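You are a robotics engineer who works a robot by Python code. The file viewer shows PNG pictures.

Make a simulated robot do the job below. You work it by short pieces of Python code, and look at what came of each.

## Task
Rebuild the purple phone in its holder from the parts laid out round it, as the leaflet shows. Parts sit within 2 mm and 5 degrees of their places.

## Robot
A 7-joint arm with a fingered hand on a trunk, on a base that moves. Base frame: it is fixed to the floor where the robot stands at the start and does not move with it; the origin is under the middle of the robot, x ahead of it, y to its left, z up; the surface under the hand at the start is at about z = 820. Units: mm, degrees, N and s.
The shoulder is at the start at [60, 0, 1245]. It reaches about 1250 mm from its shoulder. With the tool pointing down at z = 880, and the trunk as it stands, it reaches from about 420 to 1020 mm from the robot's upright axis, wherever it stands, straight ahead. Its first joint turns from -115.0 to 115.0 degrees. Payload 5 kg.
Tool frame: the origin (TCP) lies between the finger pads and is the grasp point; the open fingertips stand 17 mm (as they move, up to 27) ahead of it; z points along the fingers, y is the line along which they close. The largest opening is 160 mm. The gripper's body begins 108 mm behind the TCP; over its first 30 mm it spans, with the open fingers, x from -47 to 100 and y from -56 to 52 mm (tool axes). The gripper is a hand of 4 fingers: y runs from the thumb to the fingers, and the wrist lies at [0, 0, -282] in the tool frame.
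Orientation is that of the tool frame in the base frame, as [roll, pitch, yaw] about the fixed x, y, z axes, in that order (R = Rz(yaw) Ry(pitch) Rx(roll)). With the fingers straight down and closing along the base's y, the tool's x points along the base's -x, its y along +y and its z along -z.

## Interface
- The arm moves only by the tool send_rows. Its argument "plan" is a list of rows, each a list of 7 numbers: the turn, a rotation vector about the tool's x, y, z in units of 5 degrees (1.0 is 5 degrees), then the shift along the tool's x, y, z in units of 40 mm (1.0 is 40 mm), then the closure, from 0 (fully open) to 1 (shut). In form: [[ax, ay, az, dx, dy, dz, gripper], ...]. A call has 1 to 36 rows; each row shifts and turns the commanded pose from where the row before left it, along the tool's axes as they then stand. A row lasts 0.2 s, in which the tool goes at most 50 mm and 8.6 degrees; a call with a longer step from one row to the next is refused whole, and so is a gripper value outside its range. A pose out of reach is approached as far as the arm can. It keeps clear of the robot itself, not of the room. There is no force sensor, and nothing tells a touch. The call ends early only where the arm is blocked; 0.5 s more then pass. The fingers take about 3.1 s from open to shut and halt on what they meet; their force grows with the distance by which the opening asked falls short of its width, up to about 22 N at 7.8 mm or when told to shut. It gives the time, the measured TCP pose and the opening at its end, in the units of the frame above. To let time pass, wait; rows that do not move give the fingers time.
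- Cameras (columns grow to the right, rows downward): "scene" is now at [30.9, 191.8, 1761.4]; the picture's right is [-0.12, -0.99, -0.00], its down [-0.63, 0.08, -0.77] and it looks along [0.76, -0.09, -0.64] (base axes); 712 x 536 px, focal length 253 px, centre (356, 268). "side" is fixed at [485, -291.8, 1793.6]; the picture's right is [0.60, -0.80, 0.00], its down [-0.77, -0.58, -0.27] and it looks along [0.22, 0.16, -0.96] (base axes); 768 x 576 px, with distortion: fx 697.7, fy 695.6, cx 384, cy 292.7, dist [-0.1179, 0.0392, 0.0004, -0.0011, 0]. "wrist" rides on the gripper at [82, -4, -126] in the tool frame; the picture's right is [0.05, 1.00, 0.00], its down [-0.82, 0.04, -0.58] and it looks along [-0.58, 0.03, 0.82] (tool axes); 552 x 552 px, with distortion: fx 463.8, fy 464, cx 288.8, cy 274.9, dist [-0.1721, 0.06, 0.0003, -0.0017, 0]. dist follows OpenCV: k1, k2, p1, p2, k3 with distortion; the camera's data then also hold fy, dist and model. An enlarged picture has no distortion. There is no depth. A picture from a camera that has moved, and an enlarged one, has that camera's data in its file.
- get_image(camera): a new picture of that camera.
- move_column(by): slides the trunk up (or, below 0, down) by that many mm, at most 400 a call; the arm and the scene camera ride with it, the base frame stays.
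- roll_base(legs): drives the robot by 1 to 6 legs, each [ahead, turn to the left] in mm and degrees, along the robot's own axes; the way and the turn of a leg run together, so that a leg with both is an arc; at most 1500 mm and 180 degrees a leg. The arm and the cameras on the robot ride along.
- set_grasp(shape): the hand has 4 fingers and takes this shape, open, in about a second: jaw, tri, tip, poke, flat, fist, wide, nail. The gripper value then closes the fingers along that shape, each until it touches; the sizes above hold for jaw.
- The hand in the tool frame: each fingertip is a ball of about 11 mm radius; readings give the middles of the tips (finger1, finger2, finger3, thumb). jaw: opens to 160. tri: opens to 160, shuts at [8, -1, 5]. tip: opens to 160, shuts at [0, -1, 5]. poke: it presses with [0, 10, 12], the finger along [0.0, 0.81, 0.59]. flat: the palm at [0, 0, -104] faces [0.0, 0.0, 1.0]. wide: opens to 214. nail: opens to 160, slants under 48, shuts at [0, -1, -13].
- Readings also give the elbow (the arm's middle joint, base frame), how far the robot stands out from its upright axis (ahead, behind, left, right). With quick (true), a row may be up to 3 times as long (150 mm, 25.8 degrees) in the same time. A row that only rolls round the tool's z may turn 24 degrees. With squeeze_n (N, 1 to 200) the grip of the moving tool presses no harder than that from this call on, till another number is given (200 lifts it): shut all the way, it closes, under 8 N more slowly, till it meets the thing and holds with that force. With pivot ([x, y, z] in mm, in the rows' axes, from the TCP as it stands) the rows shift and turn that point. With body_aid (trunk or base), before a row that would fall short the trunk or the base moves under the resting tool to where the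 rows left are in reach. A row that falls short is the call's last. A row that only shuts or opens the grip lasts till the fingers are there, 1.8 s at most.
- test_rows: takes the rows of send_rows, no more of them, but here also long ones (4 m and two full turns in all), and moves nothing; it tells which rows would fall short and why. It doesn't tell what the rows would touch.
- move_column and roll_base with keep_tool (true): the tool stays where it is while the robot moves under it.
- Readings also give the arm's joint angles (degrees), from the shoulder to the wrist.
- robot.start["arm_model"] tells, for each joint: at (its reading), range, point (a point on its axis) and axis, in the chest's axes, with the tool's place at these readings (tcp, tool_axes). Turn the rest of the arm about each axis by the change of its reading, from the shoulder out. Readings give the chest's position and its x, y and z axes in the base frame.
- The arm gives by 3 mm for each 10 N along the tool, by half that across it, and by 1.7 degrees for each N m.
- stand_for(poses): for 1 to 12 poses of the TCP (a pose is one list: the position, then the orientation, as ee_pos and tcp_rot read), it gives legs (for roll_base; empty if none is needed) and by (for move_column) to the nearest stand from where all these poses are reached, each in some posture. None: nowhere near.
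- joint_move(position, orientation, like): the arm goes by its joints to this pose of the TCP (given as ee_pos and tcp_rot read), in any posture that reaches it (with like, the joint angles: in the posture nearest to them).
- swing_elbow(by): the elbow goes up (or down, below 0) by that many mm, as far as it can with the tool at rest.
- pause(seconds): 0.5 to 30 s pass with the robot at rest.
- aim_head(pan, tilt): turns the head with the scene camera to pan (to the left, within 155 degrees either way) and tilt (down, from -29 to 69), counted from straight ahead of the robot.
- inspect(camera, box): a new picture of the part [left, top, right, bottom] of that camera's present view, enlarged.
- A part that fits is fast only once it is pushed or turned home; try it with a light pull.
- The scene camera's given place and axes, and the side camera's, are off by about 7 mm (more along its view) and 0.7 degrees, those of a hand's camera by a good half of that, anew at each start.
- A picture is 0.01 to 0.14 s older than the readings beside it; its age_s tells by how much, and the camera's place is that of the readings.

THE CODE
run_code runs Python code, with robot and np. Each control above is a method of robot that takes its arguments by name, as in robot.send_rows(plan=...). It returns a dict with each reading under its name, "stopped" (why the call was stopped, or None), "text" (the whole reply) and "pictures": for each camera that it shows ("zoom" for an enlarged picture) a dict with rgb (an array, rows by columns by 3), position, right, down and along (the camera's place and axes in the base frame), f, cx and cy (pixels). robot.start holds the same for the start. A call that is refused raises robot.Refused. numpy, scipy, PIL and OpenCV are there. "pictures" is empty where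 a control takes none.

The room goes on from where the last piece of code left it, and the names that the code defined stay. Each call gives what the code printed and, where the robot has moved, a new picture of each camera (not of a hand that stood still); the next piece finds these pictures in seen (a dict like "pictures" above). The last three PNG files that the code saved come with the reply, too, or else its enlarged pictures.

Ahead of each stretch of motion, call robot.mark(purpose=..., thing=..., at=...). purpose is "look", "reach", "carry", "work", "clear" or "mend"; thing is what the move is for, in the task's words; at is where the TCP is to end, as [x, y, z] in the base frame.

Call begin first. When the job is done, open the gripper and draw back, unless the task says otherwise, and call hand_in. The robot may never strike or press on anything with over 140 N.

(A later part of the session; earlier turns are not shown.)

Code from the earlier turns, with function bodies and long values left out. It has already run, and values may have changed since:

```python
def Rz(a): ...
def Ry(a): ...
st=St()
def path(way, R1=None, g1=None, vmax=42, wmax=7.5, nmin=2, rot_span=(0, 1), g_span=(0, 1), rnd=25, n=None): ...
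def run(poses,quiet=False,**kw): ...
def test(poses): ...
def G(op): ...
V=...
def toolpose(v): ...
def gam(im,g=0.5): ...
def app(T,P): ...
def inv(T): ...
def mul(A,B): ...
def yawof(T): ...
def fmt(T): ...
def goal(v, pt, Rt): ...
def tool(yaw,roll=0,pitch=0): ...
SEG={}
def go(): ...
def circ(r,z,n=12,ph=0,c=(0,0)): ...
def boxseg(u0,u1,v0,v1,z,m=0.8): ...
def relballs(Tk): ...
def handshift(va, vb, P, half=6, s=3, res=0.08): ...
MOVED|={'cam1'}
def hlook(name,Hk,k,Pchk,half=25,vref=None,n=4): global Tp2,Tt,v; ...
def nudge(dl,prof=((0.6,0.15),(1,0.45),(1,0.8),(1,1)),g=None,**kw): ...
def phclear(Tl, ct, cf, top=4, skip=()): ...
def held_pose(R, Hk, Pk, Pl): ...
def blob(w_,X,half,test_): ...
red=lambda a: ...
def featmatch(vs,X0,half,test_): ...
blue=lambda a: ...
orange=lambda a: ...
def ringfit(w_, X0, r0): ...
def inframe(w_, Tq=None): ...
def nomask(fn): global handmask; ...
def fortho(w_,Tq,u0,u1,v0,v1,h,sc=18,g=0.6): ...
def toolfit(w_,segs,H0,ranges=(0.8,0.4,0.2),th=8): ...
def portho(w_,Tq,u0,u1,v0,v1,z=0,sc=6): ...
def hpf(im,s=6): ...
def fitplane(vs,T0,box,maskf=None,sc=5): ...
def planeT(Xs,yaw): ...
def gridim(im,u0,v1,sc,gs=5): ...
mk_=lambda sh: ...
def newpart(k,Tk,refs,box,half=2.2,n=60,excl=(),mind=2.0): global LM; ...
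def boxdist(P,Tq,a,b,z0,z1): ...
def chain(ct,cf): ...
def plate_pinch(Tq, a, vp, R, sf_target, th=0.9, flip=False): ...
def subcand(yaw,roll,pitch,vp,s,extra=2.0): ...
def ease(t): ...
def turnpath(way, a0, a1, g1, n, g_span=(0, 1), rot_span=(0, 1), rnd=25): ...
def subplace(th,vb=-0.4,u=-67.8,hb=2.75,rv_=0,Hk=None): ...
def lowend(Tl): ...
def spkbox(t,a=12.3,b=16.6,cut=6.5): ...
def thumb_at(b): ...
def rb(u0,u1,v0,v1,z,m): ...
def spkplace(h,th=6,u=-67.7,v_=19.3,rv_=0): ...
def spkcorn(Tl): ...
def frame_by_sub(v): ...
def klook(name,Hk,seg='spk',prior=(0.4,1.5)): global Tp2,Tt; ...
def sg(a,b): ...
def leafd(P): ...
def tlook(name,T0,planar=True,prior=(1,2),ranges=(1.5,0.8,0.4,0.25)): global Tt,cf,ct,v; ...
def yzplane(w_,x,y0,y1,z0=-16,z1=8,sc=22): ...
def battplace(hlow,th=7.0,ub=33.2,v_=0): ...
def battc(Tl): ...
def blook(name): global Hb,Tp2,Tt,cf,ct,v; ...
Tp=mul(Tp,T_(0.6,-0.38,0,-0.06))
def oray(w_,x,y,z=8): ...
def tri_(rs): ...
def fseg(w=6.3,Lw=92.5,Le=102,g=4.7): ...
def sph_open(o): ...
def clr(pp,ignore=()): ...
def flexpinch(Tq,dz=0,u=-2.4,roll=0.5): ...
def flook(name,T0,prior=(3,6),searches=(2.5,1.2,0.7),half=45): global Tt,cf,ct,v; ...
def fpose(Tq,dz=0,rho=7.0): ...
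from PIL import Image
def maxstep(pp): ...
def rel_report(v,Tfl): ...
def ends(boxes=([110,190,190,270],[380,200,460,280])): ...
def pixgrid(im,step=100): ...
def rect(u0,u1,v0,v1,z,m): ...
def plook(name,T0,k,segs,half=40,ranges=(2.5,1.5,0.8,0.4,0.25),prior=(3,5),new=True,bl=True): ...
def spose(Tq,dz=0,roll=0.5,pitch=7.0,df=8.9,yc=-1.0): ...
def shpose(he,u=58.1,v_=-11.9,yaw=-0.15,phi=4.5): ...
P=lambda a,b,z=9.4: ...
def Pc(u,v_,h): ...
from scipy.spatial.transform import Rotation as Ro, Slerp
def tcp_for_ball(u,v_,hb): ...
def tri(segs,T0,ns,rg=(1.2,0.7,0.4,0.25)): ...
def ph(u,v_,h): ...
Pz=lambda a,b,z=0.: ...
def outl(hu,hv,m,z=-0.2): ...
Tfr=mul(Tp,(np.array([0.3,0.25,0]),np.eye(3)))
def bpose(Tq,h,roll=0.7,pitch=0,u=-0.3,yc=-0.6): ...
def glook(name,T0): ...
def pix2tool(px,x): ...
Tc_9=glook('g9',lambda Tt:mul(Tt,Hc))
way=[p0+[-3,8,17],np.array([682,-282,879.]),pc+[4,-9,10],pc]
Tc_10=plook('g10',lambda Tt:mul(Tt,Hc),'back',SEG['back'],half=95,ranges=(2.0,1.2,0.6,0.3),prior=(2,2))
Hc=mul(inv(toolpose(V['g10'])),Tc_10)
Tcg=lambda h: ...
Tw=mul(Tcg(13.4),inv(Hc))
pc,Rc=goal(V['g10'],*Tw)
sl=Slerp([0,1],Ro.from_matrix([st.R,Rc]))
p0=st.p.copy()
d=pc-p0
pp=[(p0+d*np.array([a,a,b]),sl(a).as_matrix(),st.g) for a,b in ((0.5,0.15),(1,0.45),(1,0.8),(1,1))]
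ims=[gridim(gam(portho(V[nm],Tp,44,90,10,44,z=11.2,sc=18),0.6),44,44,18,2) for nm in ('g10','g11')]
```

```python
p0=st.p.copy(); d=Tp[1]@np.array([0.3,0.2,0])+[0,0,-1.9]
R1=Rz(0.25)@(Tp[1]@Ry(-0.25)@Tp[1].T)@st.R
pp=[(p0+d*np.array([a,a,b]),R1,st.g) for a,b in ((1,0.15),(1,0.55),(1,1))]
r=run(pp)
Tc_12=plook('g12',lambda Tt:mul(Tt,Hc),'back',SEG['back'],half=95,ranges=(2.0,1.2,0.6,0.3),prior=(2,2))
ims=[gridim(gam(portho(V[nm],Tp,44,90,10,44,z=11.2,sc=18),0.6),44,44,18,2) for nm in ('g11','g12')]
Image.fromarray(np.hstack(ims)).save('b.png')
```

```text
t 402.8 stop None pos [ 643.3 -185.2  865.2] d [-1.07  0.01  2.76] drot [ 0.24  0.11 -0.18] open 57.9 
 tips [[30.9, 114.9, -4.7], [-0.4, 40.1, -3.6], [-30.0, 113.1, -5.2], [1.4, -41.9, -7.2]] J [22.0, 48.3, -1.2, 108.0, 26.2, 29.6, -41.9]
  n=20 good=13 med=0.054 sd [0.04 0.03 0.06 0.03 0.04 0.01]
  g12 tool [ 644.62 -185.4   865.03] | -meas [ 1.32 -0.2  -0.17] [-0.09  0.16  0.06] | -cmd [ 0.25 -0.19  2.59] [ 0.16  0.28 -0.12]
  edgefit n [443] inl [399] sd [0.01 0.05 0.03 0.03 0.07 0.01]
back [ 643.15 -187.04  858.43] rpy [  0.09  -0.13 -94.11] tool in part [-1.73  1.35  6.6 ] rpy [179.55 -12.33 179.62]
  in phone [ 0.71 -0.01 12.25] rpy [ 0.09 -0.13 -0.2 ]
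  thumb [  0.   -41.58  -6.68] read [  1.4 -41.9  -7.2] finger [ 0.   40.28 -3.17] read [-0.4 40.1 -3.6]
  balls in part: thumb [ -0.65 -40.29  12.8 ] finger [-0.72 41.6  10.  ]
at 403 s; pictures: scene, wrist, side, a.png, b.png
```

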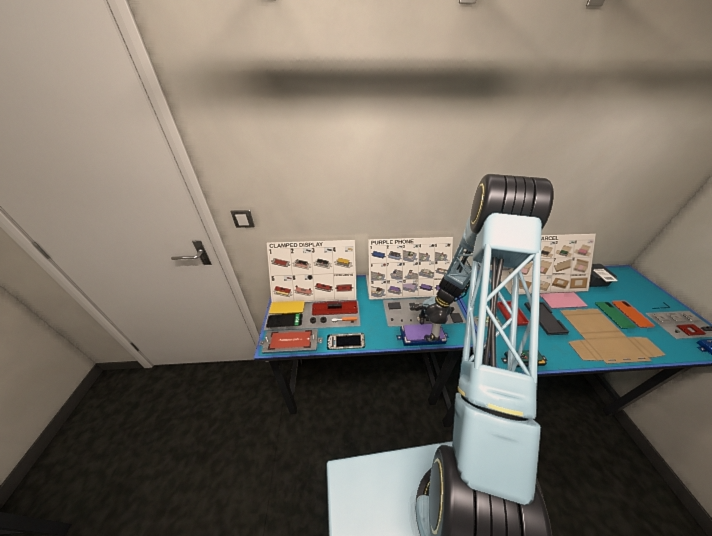

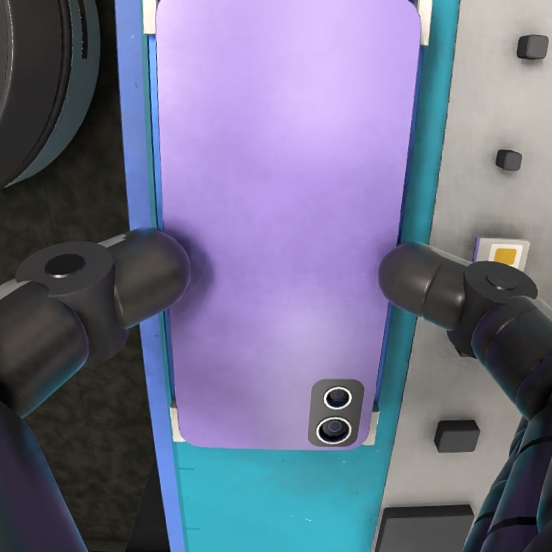

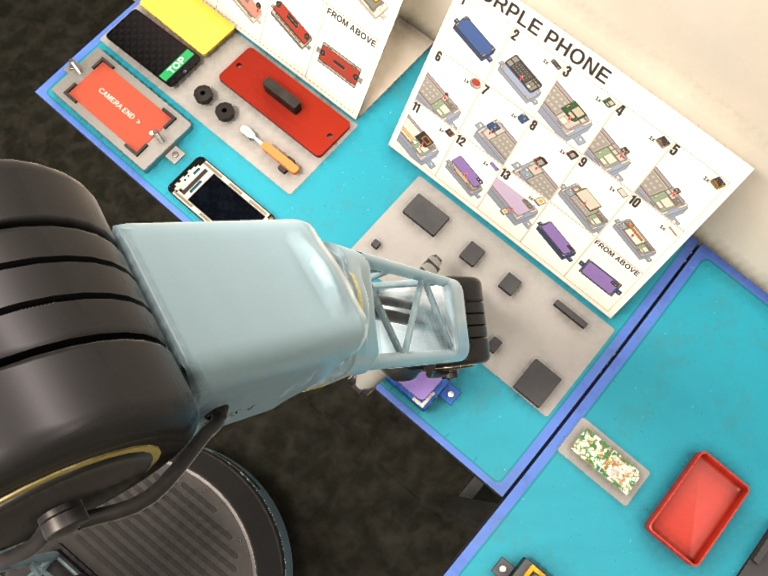

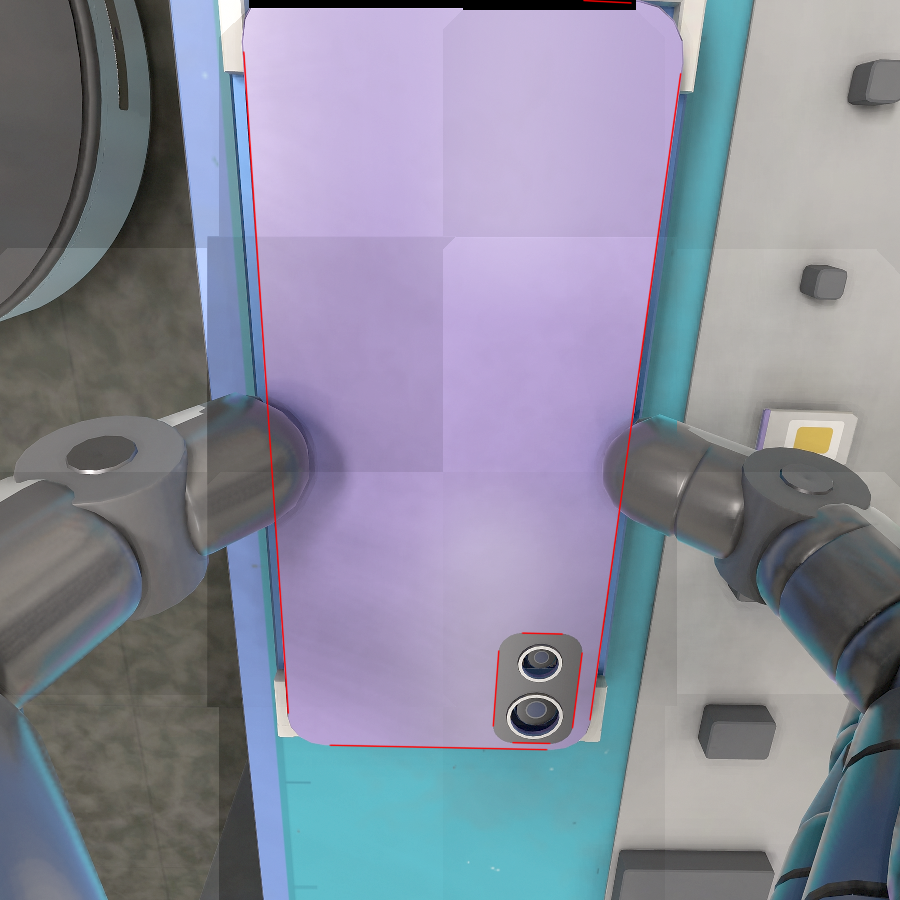

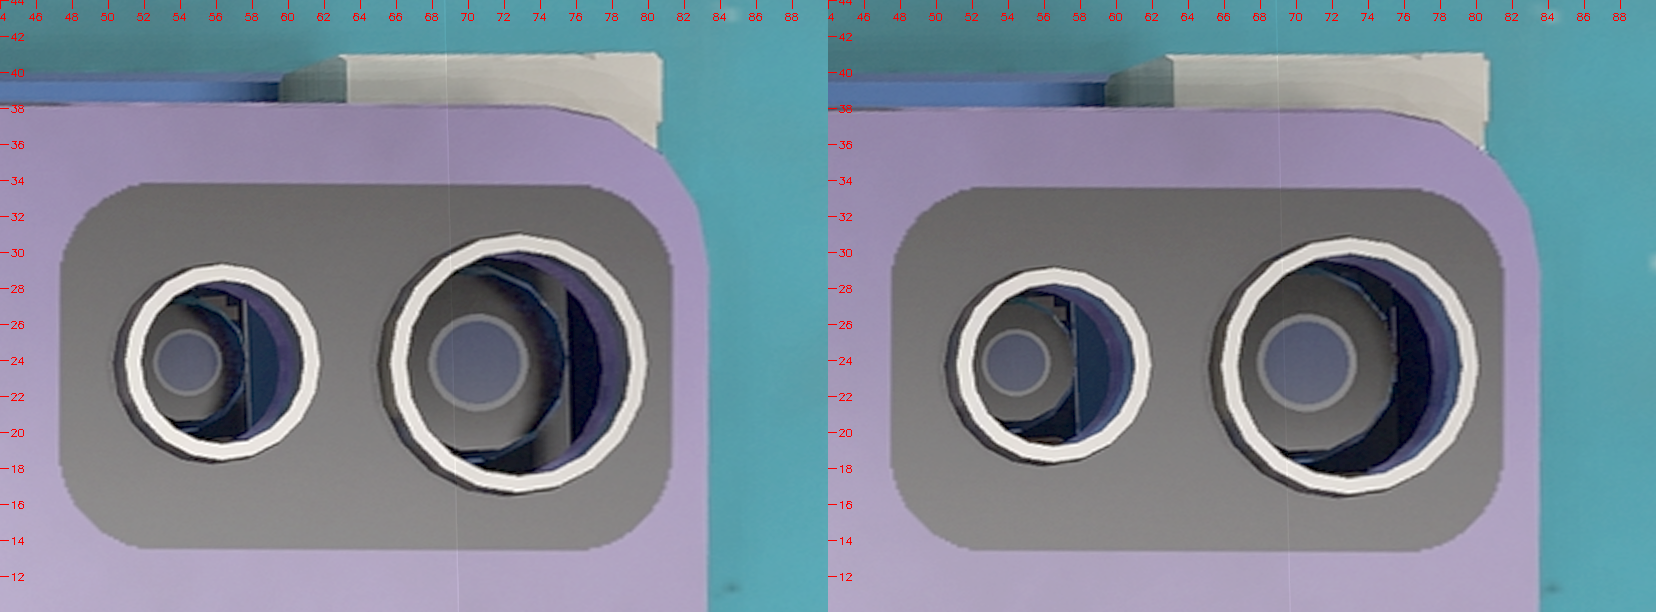

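```python
p0=st.p.copy(); d=Tp[1]@np.array([-0.35,0.35,0])+[0,0,-0.3]
R1=Rz(0.25)@st.R
pp=[(p0+d*np.array([a,a,b]),R1,st.g) for a,b in ((1,0.3),(1,1))]
r=run(pp)
Tc_13=plook('g13',lambda Tt:mul(Tt,Hc),'back',SEG['back'],half=95,ranges=(2.0,1.2,0.6,0.3),prior=(2,2))
ims=[gridim(gam(portho(V[nm],Tp,44,90,10,44,z=11.2,sc=18),0.6),44,44,18,2) for nm in ('g12','g13')]
Image.fromarray(np.hstack(ims)).save('a.png')
```

```text
t 403.4 stop None pos [ 644.5 -184.8  863.5] d [-0.24  0.08  1.36] drot [0.15 0.22 0.09] open 57.9 
 tips [[30.9, 114.9, -4.7], [-0.4, 40.1, -3.6], [-30.0, 113.1, -5.2], [1.4, -41.9, -7.2]] J [22.0, 48.4, -1.1, 107.8, 26.0, 29.7, -42.1]
  n=19 good=12 med=0.055 sd [0.04 0.03 0.06 0.03 0.04 0.01]
  g13 tool [ 645.21 -184.89  864.55] | -meas [ 0.71 -0.09  1.05] [-0.03  0.05  0.05] | -cmd [ 0.47 -0.01  2.41] [0.12 0.27 0.15]
  edgefit n [443] inl [399] sd [0.01 0.05 0.03 0.03 0.07 0.01]
back [ 643.64 -186.54  857.92] rpy [  0.16  -0.09 -93.61] tool in part [-1.73  1.48  6.63] rpy [179.61 -12.26 179.62]
  in phone [ 0.18  0.44 11.74] rpy [ 0.16 -0.09  0.3 ]
  thumb [  0.   -41.67  -6.6 ] read [  1.4 -41.9  -7.2] finger [ 0.   40.21 -3.16] read [-0.4 40.1 -3.6]
  balls in part: thumb [ -0.67 -40.24  12.8 ] finger [-0.74 41.66  9.99]
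at 403 s; pictures: scene, wrist, side, a.png
```

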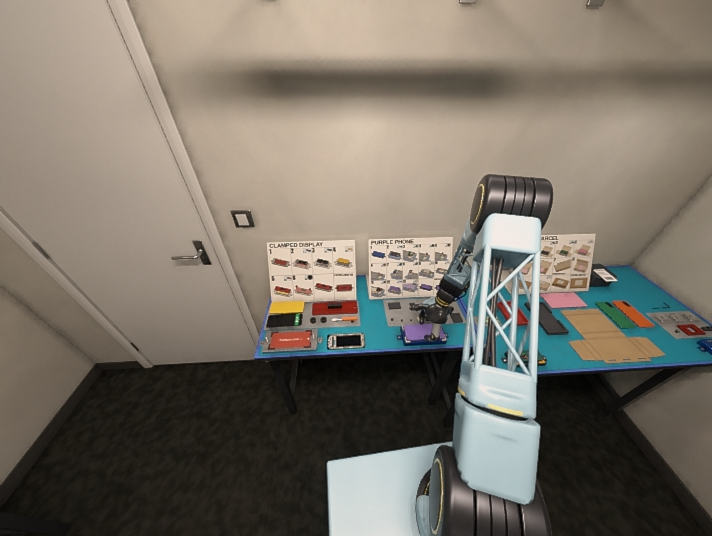

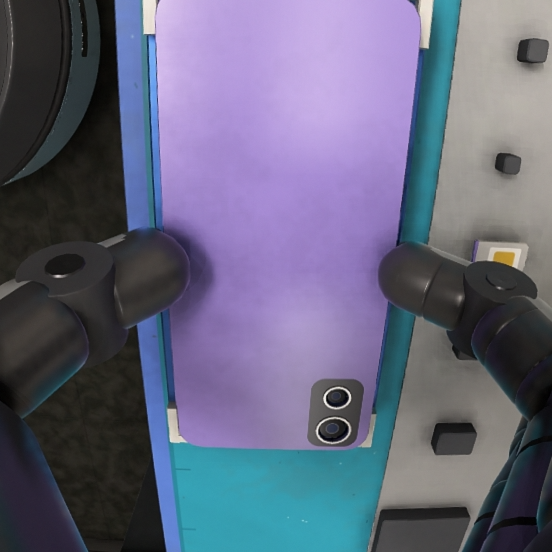

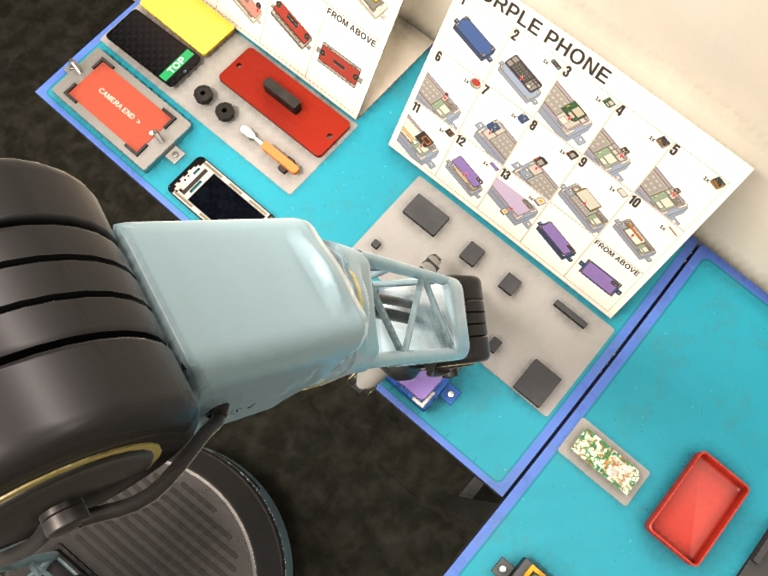

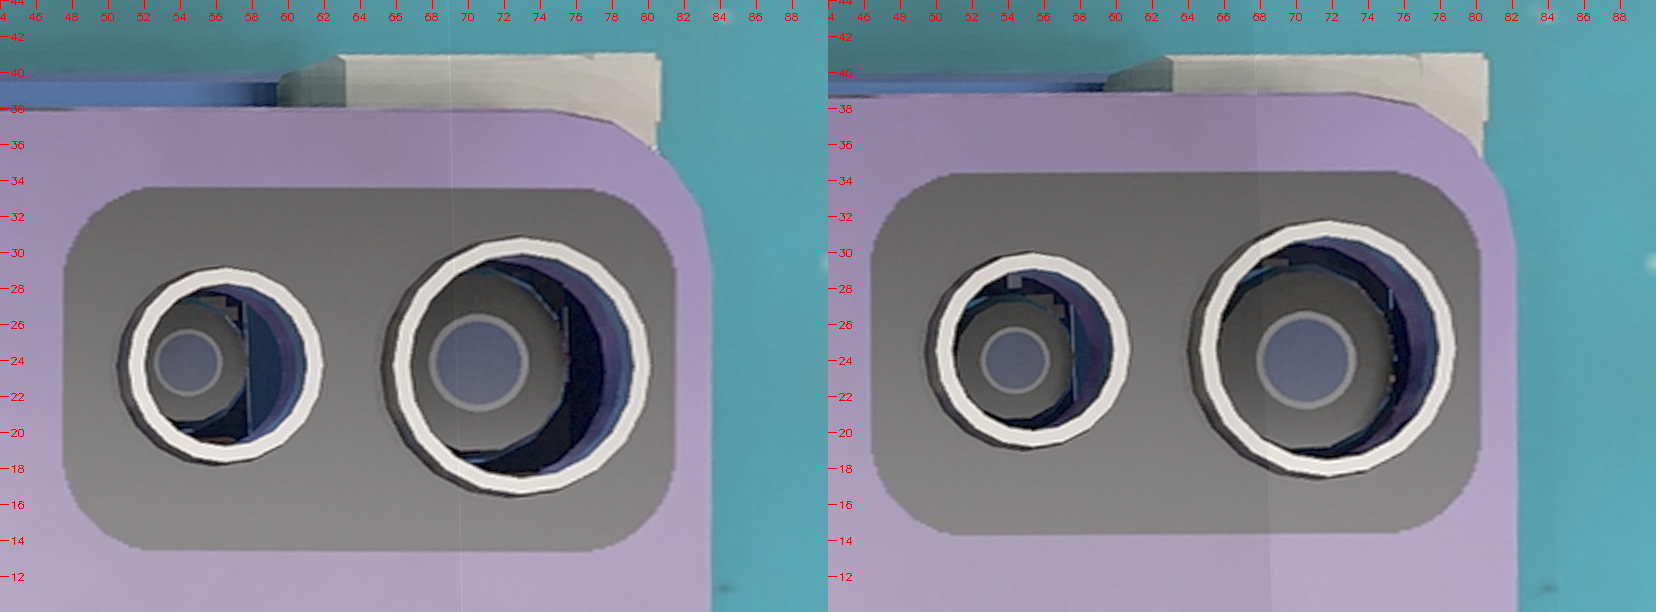

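```python
robot.mark(purpose='clear',thing='back cover',at=[float(x) for x in st.p+[0,0,10]])
p0=st.p.copy()
pp=[(p0+[0,0,h],st.R,G(o)) for h,o in ((0,57),(0.5,61),(1.8,61),(3.5,61),(7,61),(10,61))]
r=run(pp)
Tc_14=plook('g14',Tc_13,'back',SEG['back'],half=95,ranges=(2.0,1.2,0.6,0.3),prior=(2,2))
ims=[gridim(gam(portho(V[nm],Tp,44,90,10,44,z=11.2,sc=18),0.6),44,44,18,2) for nm in ('g13','g14')]
Image.fromarray(np.hstack(ims)).save('a.png')
```

```text
t 405.1 stop None pos [ 644.5 -185.2  874.6] d [-0.24 -0.32  2.46] drot [0.05 0.23 0.09] open 60.9 
 tips [[29.7, 120.7, -10.9], [-0.3, 41.0, -2.2], [-29.4, 121.0, -11.9], [0.1, -42.9, -3.5]] J [21.9, 47.4, -1.4, 108.1, 25.7, 30.4, -41.7]
  n=22 good=15 med=0.034 sd [0.04 0.03 0.05 0.02 0.04 0.01]
  g14 tool [ 645.14 -185.55  874.05] | -meas [ 0.64 -0.35 -0.55] [ 0.04 -0.    0.03] | -cmd [ 0.4  -0.67  1.91] [0.09 0.23 0.13]
  edgefit n [452] inl [402] sd [0.01 0.05 0.03 0.04 0.07 0.01]
back [ 643.51 -186.63  857.67] rpy [  0.    -0.02 -93.63] tool in part [-1.17  1.56 16.38] rpy [179.4  -12.16 179.66]
  in phone [ 0.28  0.32 11.49] rpy [ 0.   -0.02  0.28]
  thumb [  0.   -43.71  -4.12] read [  0.1 -42.9  -3.5] finger [ 0.   41.25 -1.47] read [-0.3 41.  -2.2]
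  balls in part: thumb [ -0.66 -42.2   19.96] finger [-0.53 42.79 18.24]
at 405 s; pictures: scene, wrist, side, a.png
```

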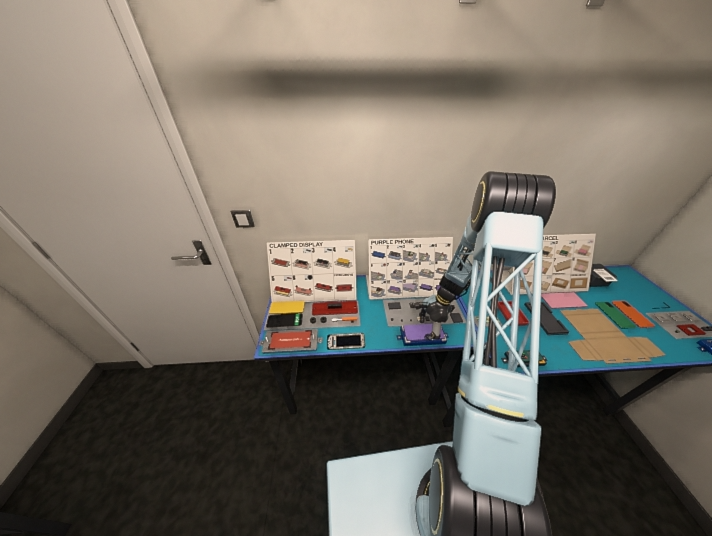

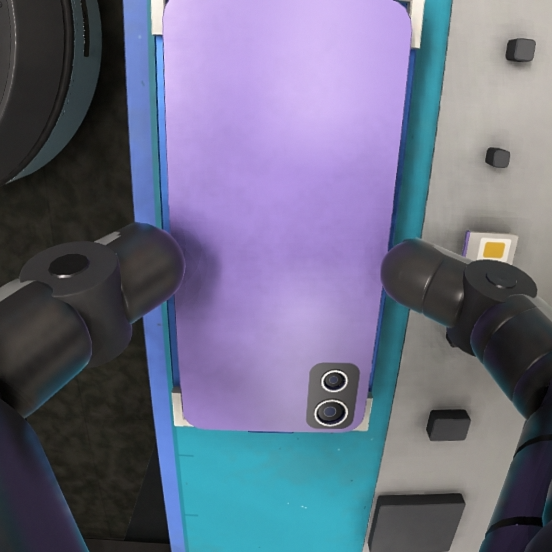

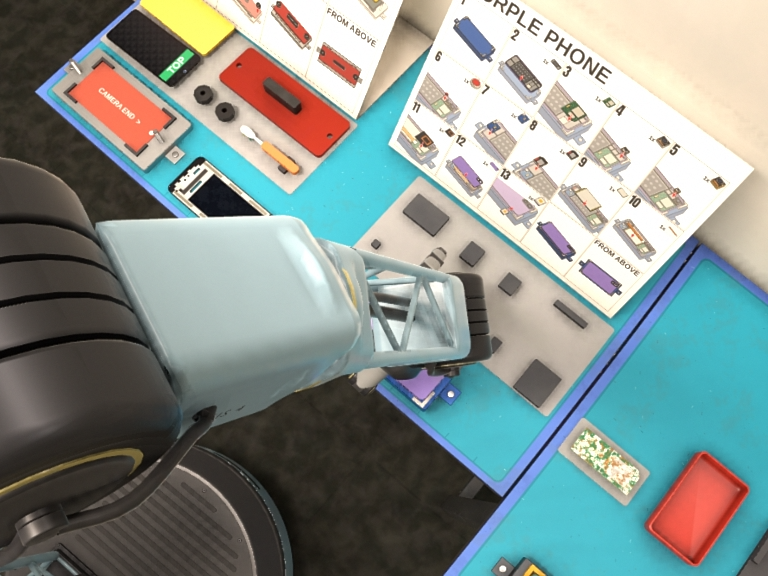

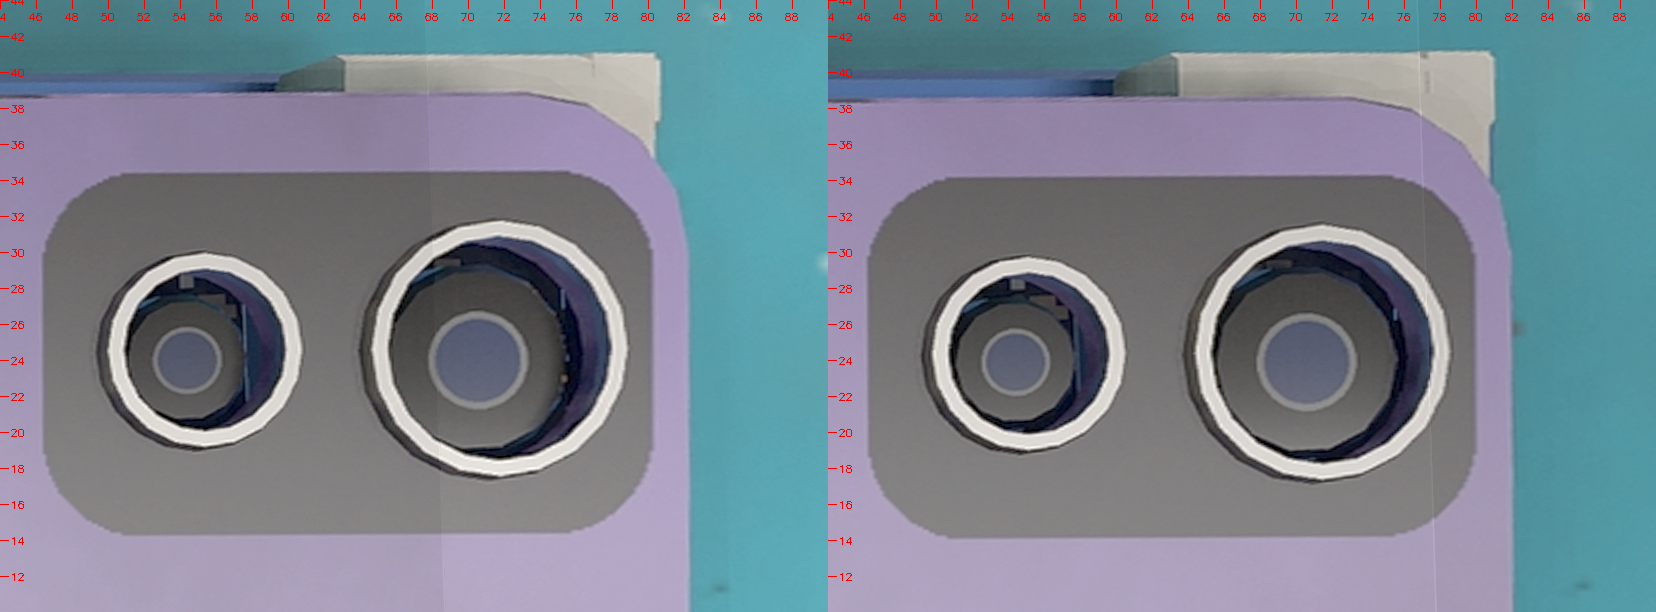

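```python
MOVED.add('back') if isinstance(MOVED,set) else MOVED.append('back')
# wall plane: x=u, y=h, z=-v
Twall=mul(Tp,(np.array([0,-37.6,0]),np.array([[1,0,0],[0,0,-1],[0,1,0.]])))
names=list(V.keys()); i0=names.index('n9'); c=[]
for k in names[i0:]:
    v=V[k]; l=app(inv(Tp),v.C)-[54,-37.8,4]
    if l[1]<-20:
        try: im=np.array(portho(v,Twall,40,68,0,10,z=0,sc=2))
        except Exception: continue
        pur=((im[...,2].astype(int)-im[...,1]>12)&(im[...,0].astype(int)-im[...,1]>0)).mean()
        if pur>0.4: c.append((round(-l[1]/np.linalg.norm(l)**2*1000,2),k,l.round(0).tolist(),round(pur,2)))
c.sort(reverse=True); print(c[:14])
ims=[gridim(gam(portho(V[k],Twall,38,74,-1,11,z=0,sc=24),0.7),38,11,24,1) for _,k,_,_ in c[:10]]
Image.fromarray(np.vstack([np.hstack(ims[i:i+2]) for i in range(0,len(ims)-1,2)])).save('a.png')
```

```text
[(np.float64(2.74), 'h9', [7.0, -51.0, 126.0], np.float64(0.92)), (np.float64(2.01), 'h8', [18.0, -40.0, 134.0], np.float64(0.9)), (np.float64(2.0), 'h10', [7.0, -51.0, 151.0], np.float64(0.9)), (np.float64(1.99), 'h7', [17.0, -40.0, 135.0], np.float64(0.9)), (np.float64(1.86), 'h6', [16.0, -40.0, 140.0], np.float64(0.9)), (np.float64(0.13), 'ph1', [56.0, -113.0, 937.0], np.float64(0.77))]
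at 405 s; pictures: a.png
```

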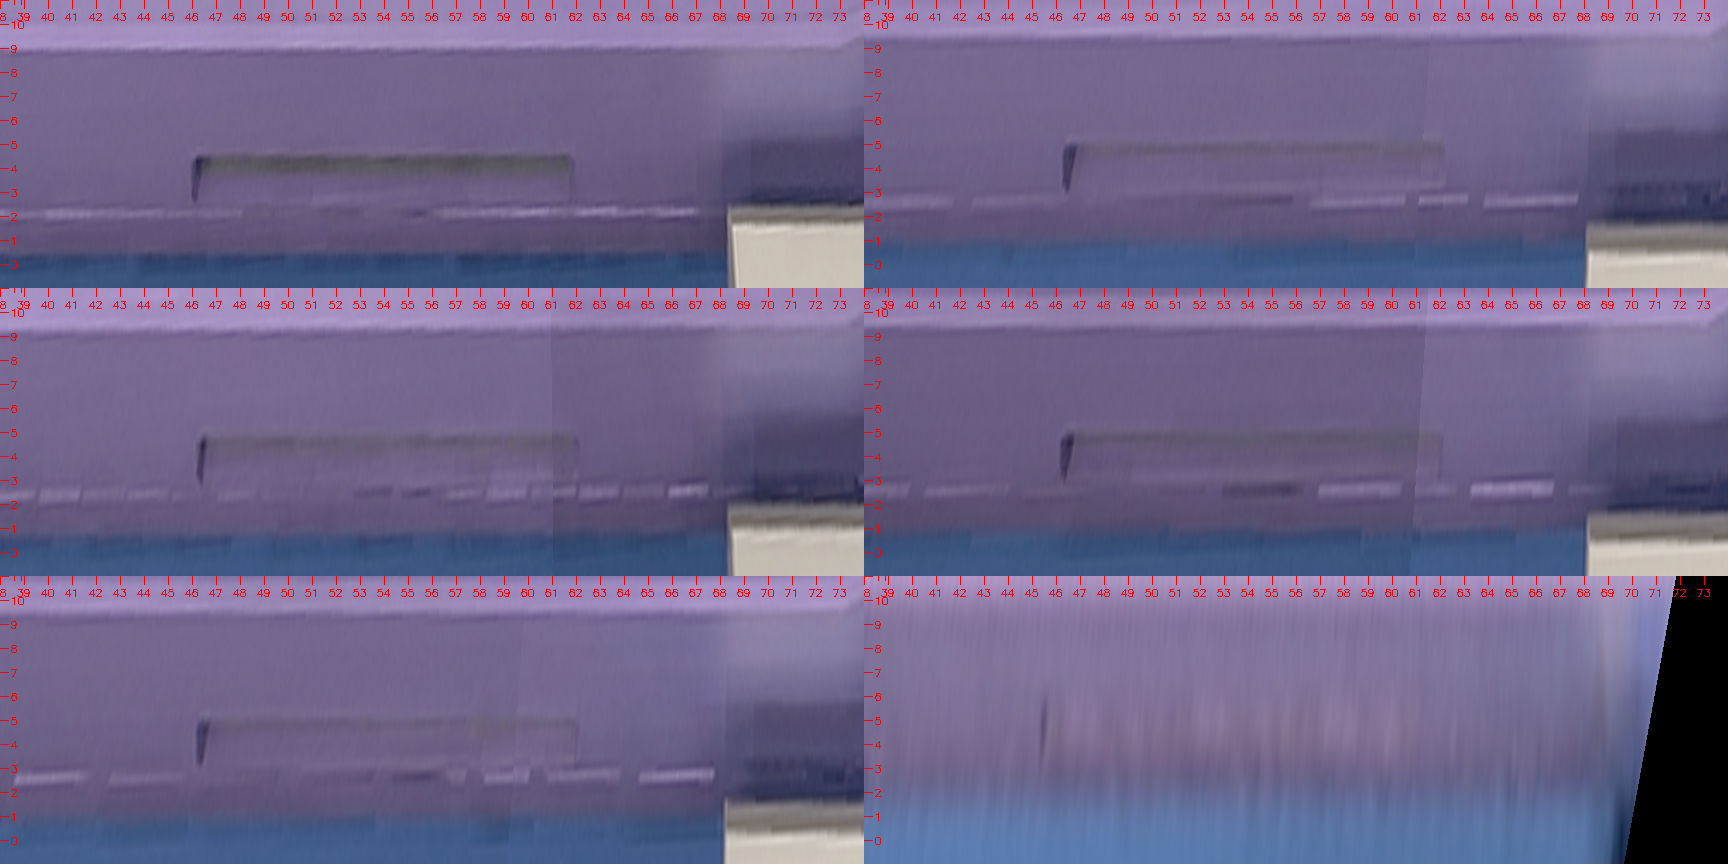

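```python
Tsm0=(np.array([732.55,-197.74,831.7]),Rz(-92.5))
c=[]
for k,v in V.items():
    try: im=np.array(portho(v,Tsm0,-10,10,-14,14,z=0,sc=2)).astype(int)
    except Exception: continue
    gold=((im[...,0]-im[...,2]>60)&(im[...,0]>110)).mean(); br=(im.sum(2)>330).mean()
    l=app(inv(Tsm0),v.C)
    if gold>0.07 and np.linalg.norm(l)<215: c.append((k,int(np.linalg.norm(l)),l.round(0).astype(int).tolist(),round(gold,2)))
print(c)
```

```text
[('n9', 201, [-88, -88, 158], np.float64(0.11)), ('n10', 197, [-86, -89, 154], np.float64(0.11)), ('n11', 194, [-87, -89, 150], np.float64(0.11)), ('b1', 213, [-1, 168, 132], np.float64(0.11)), ('b2', 204, [-1, 168, 117], np.float64(0.11)), ('b3', 213, [1, 167, 132], np.float64(0.11)), ('b4', 213, [1, 167, 132], np.float64(0.11)), ('b5', 209, [-3, 168, 124], np.float64(0.11)), ('b6', 209, [-16, 169, 124], np.float64(0.11)), ('b9', 214, [6, 177, 119], np.float64(0.11)), ('b10', 212, [5, 177, 118], np.float64(0.11)), ('b16', 214, [26, 161, 140], np.float64(0.11)), ('b17', 185, [73, 89, 146], np.float64(0.11)), ('b18', 176, [75, 90, 132], np.float64(0.11)), ('b19', 181, [74, 88, 140], np.float64(0.11)), ('b20', 203, [112, 103, 135], np.float64(0.09)), ('b21', 197, [107, 98, 134], np.float64(0.1)), ('b22', 196, [103, 99, 135], np.float64(0.11)), ('b23', 204, [113, 104, 135], np.float64(0.09)), ('b24', 203, [109, 106, 136], np.float64(0.11)), ('b25', 210, [19, 169, 124], np.float64(0.11)), ('b26', 206, [19, 169, 116], np.float64(0.11)), ('b27', 206, [19, 169, 116], np.float64(0.11)), ('b28', 207, [19, 169, 120], np.float64(0.11)), ('b30', 195, [84, 112, 137], np.float64(0.11)), ('b31', 192, [73, 122, 130], np.float64(0.11)), ('b32', 192, [73, 122, 130], np.float64(0.11)), ('b34', 200, [-3, 161, 119], np.float64(0.11)), ('b35', 199, [-3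, 161, 118], np.float64(0.11)), ('b36', 198, [-3, 161, 117], np.float64(0.11)), ('b37', 198, [-2, 161, 116], np.float64(0.11)), ('b38', 202, [-2, 162, 122], np.float64(0.11)), ('b39', 191, [-9, 143, 127], np.float64(0.11)), ('b40', 192, [-9, 144, 127], np.float64(0.11)), ('b41', 192, [-9, 144, 127], np.float64(0.11)), ('b42', 197, [-10, 144, 135], np.float64(0.11)), ('b43', 192, [-10, 143, 127], np.float64(0.11)), ('b44', 192, [-10, 143, 128], np.float64(0.11)), ('b45', 199, [-10, 144, 139], np.float64(0.11)), ('c5', 161, [57, 13, 151], np.float64(0.11)), ('c6', 158, [59, 13, 146], np.float64(0.11)), ('c7', 157, [58, 14, 145], np.float64(0.11)), ('c8', 155, [58, 13, 144], np.float64(0.11)), ('c9', 154, [58, 13, 142], np.float64(0.11)), ('c10', 155, [58, 13, 144], np.float64(0.11)), ('d5', 187, [111, -15, 151], np.float64(0.11)), ('d6', 183, [111, -15, 146], np.float64(0.11)), ('d7', 183, [111, -15, 145], np.float64(0.11)), ('d8', 182, [111, -15, 143], np.float64(0.11)), ('d9', 196, [110, -15, 162], np.float64(0.11)), ('m1', 166, [-56, 80, 135], np.float64(0.11)), ('d10', 185, [115, -22, 144], np.float64(0.11)), ('d11', 184, [113, -19, 144], np.float64(0.11)), ('d12', 183, [113, -20, 143], np.float64(0.11)), ('m4', 169, [-57, 77, 140], np.float64(0.11)), ('m5', 184, [109, -32, 146], np.float64(0.11)), ('m6', 182, [109, -32, 143], np.float64(0.11)), ('m7', 181, [108, -31, 142], np.float64(0.11)), ('m8', 193, [108, -31, 157], np.float64(0.11)), ('s1', 165, [59, -55, 144], np.float64(0.11)), ('s4', 161, [59, -54, 141], np.float64(0.11)), ('k1', 168, [65, -80, 134], np.float64(0.1)), ('k2', 167, [81, -80, 124], np.float64(0.11)), ('k3', 171, [87, -82, 123], np.float64(0.11)), ('k7', 182, [103, -79, 129], np.float64(0.1)), ('t10', 188, [81, -90, 144], np.float64(0.11)), ('t11',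 183, [82, -88, 139], np.float64(0.11)), ('t12', 182, [81, -90, 136], np.float64(0.11)), ('t13', 181, [82, -89, 136], np.float64(0.11)), ('t14', 183, [82, -89, 138], np.float64(0.11)), ('p2', 210, [-47, -146, 144], np.float64(0.11)), ('g10', 205, [-60, -89, 175], np.float64(0.1)), ('g11', 202, [-62, -90, 170], np.float64(0.09)), ('g12', 200, [-63, -90, 168], np.float64(0.11)), ('g13', 200, [-63, -90, 168], np.float64(0.08)), ('g14', 208, [-63, -90, 177], np.float64(0.11))]
at 405 s; pictures: none, as the robot has not moved
```

```python
ims=[gridim(gam(portho(V[nm],Tsm0,-12,12,-16,16,z=0,sc=24),0.9),-12,16,24,2) for nm in ('c9','b4','m1','s4','p2','d7')]
Image.fromarray(np.vstack([np.hstack(ims[:3]),np.hstack(ims[3:])])).save('a.png')
```

```text
at 405 s; pictures: a.png
```

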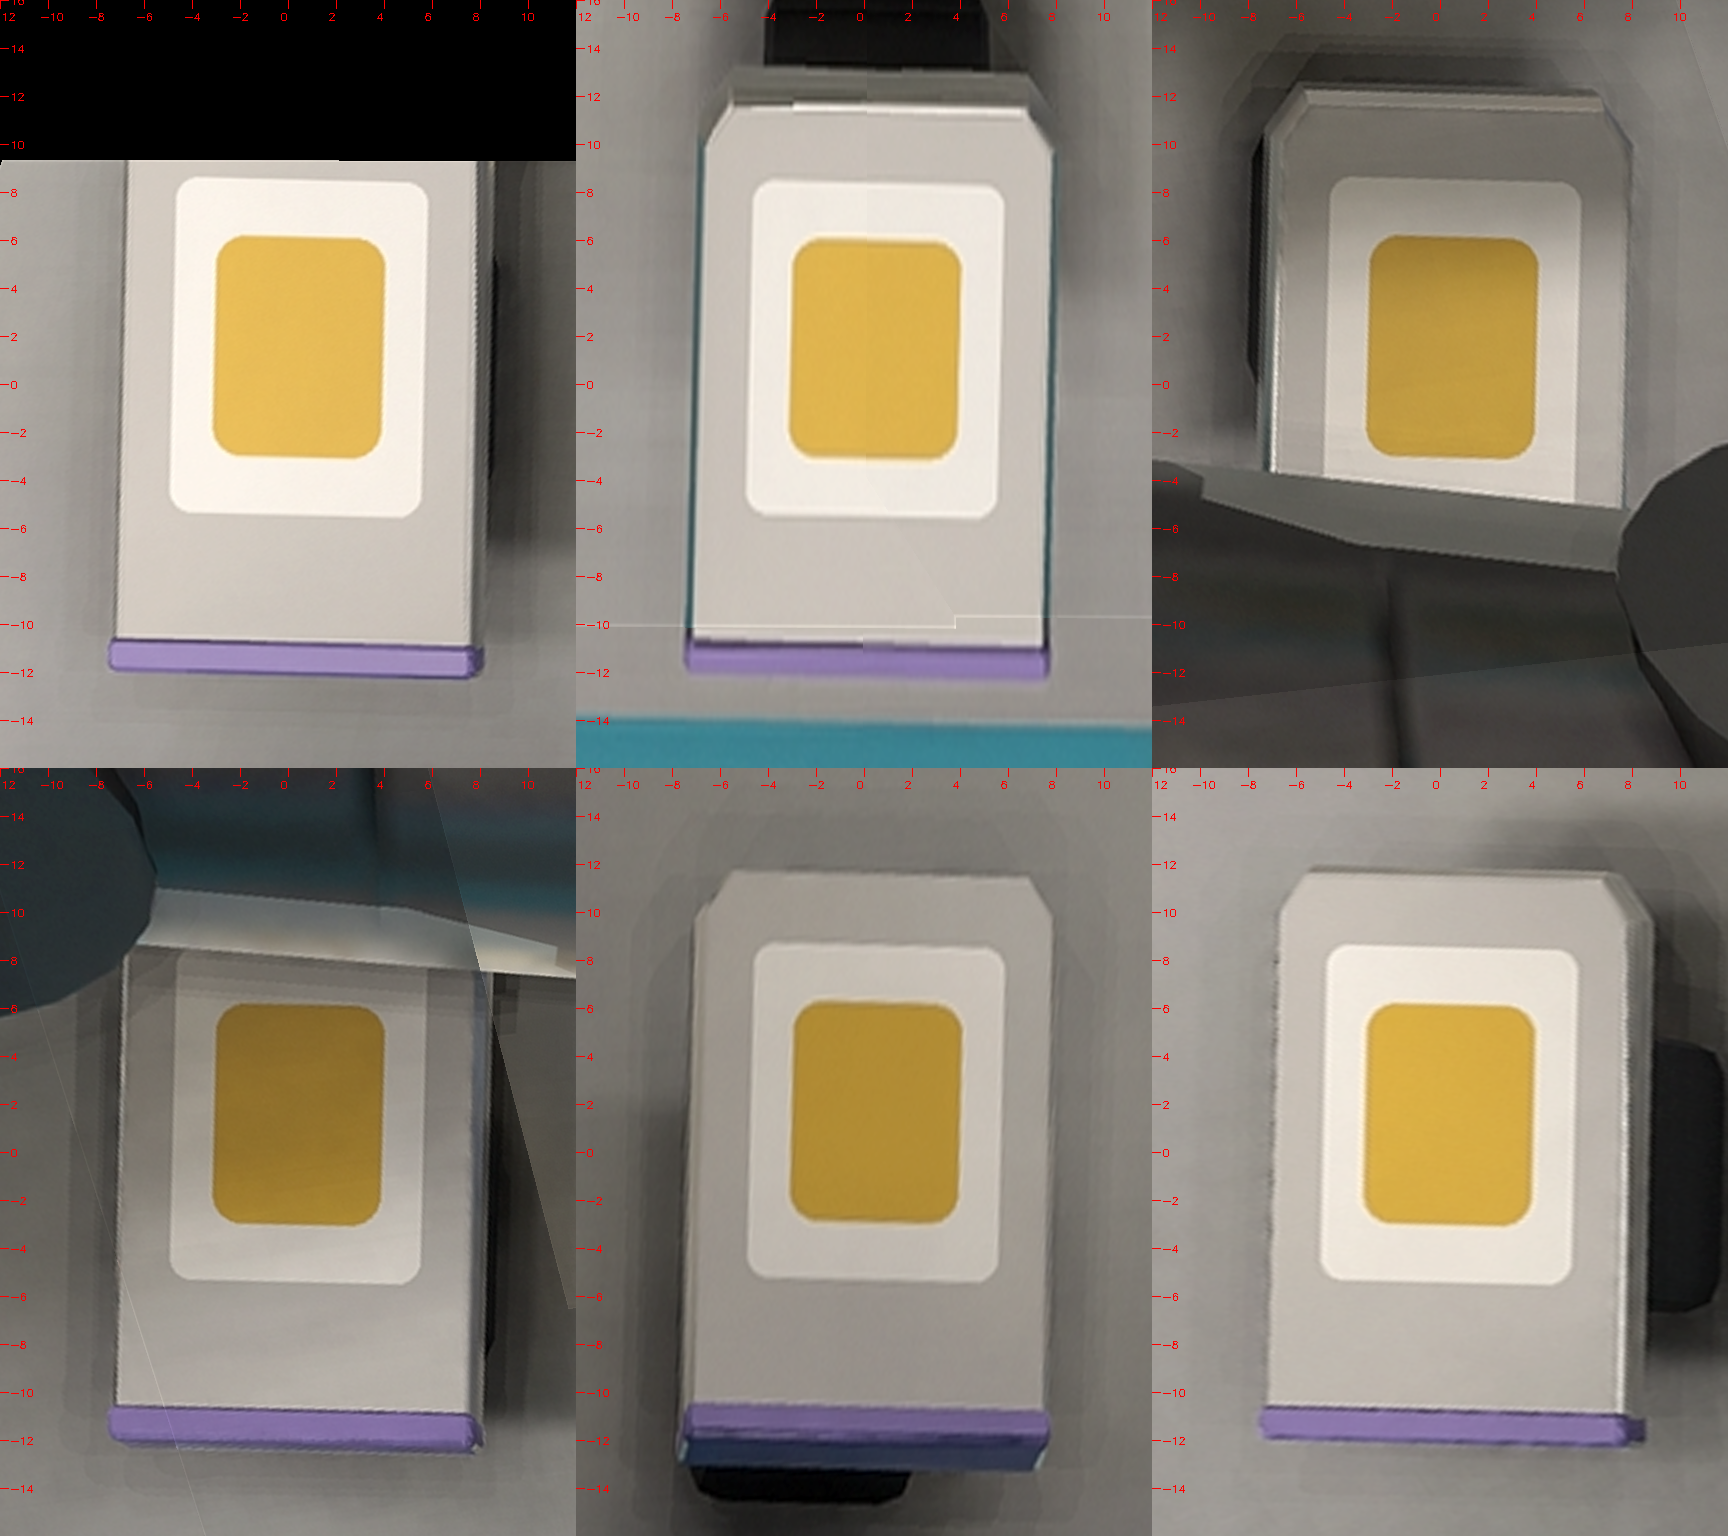

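```python
R1=tool(-183.7,0.5,12.0)
hov=11.5+16.85+5
cen=app(Tp,np.array([1.3,-0.8,hov]))
robot.mark(purpose='reach',thing='back cover',at=[float(x) for x in cen+[0,0,-5]])
pc=cen+np.array([-0.2,0.2,-1.6])
p0=st.p.copy()
for n in range(12,24):
    pp=path([p0+[-0.5,-1,13],pc+[0,0,8],pc],R1,G(79),n=n,rot_span=(0.03,0.97),g_span=(0.15,0.5),rnd=6)
    if maxstep(pp)[1]<8.55: break
print(n,maxstep(pp),[(round(q[0][2]-846.18),round(160*(1-q[2]))) for q in pp]); t=test(pp)
```

```text
17 (np.float64(1.9619100124397524), np.float64(8.388396529771246)) [(26, 61), (27, 61), (28, 62), (29, 65), (31, 68), (32, 71), (34, 74), (36, 77), (38, 79), (39, 79), (38, 79), (36, 79), (35, 79), (34, 79), (33, 79), (32, 79), (32, 79)]
every row is in reach
fingertips at the last pose, as now bent (base frame): [[661.0, -310.0, 897.0], [639.0, -228.0, 882.0], [603.0, -306.0, 886.0], [644.0, -145.0, 883.0]]
at 405 s; pictures: scene, wrist, side
```

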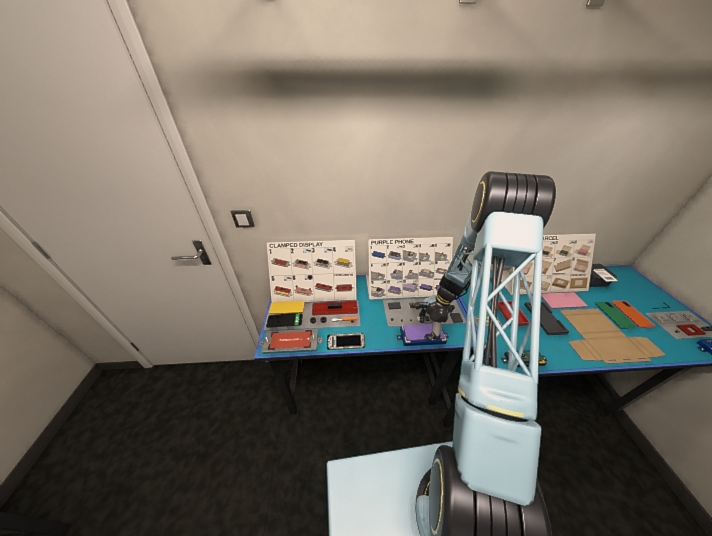

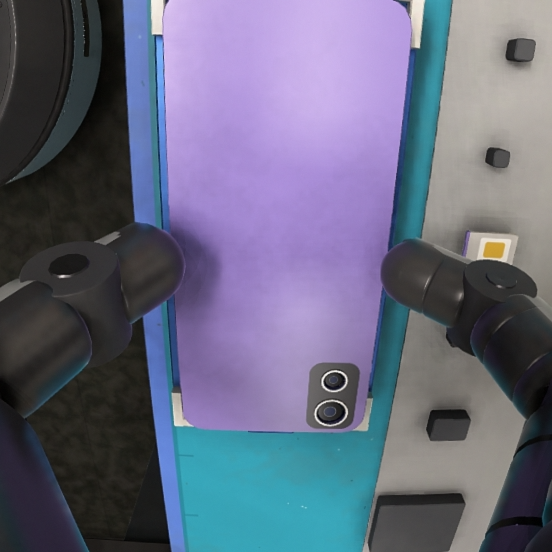

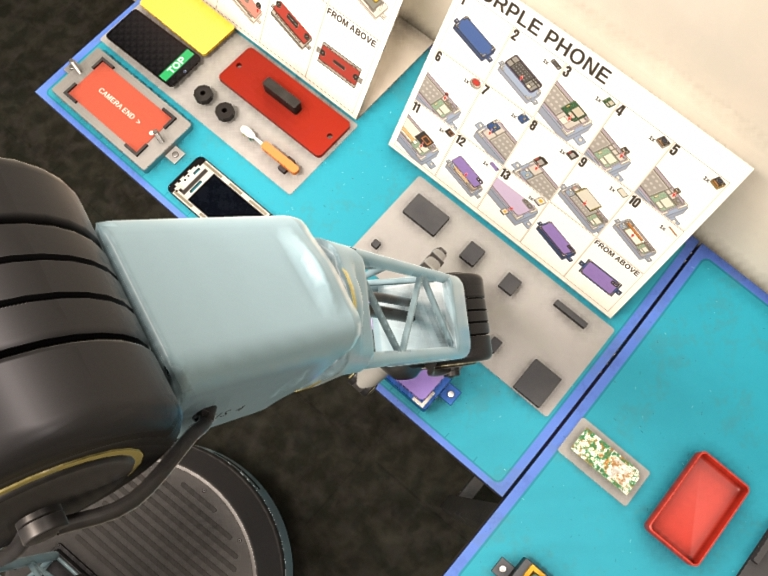

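```python
pp=[(q[0],q[1],G(61) if i<5 else G(79)) for i,q in enumerate(pp)]
r=run(pp,squeeze_n=200)
Tc_15=plook('g15',Tc_14,'back',SEG['back'],half=95,ranges=(2.0,1.2,0.6,0.3),prior=(2,2))
```

```text
t 409.0 stop None pos [ 640.6 -188.2  879.3] d [-1.52 -0.82  1.37] drot [ 0.  -0.1  0.2] open 78.6 
 tips [[30.3, 124.0, -14.5], [0.1, 49.0, 5.7], [-29.3, 123.6, -14.5], [0.2, -52.5, 4.1]] J [8.4, 43.8, -12.7, 119.2, 62.5, 12.3, 16.0]
  n=12 good=7 med=0.092 sd [0.06 0.05 0.07 0.04 0.06 0.01]
  g15 tool [ 641.72 -187.92  879.88] | -meas [1.12 0.28 0.58] [-0.07 -0.1  -0.04] | -cmd [-0.41 -0.55  1.95] [-0.06 -0.2   0.16]
  edgefit n [484] inl [403] sd [0.01 0.03 0.03 0.04 0.04 0.01]
back [ 643.28 -186.45  857.77] rpy [  0.59  -0.06 -93.62] tool in part [ 1.59 -1.24 22.12] rpy [179.5  -11.62  90.19]
  in phone [ 0.11  0.08 11.59] rpy [ 0.59 -0.06  0.29]
  thumb [  0.   -52.72   4.14] read [  0.2 -52.5   4.1] finger [ 0.   50.06  6.57] read [ 0.1 49.   5.7]
  balls in part: thumb [-51.1   -0.49  17.61] finger [51.7   0.16 16.11]
at 409 s; pictures: scene, wrist, side, a.png
```

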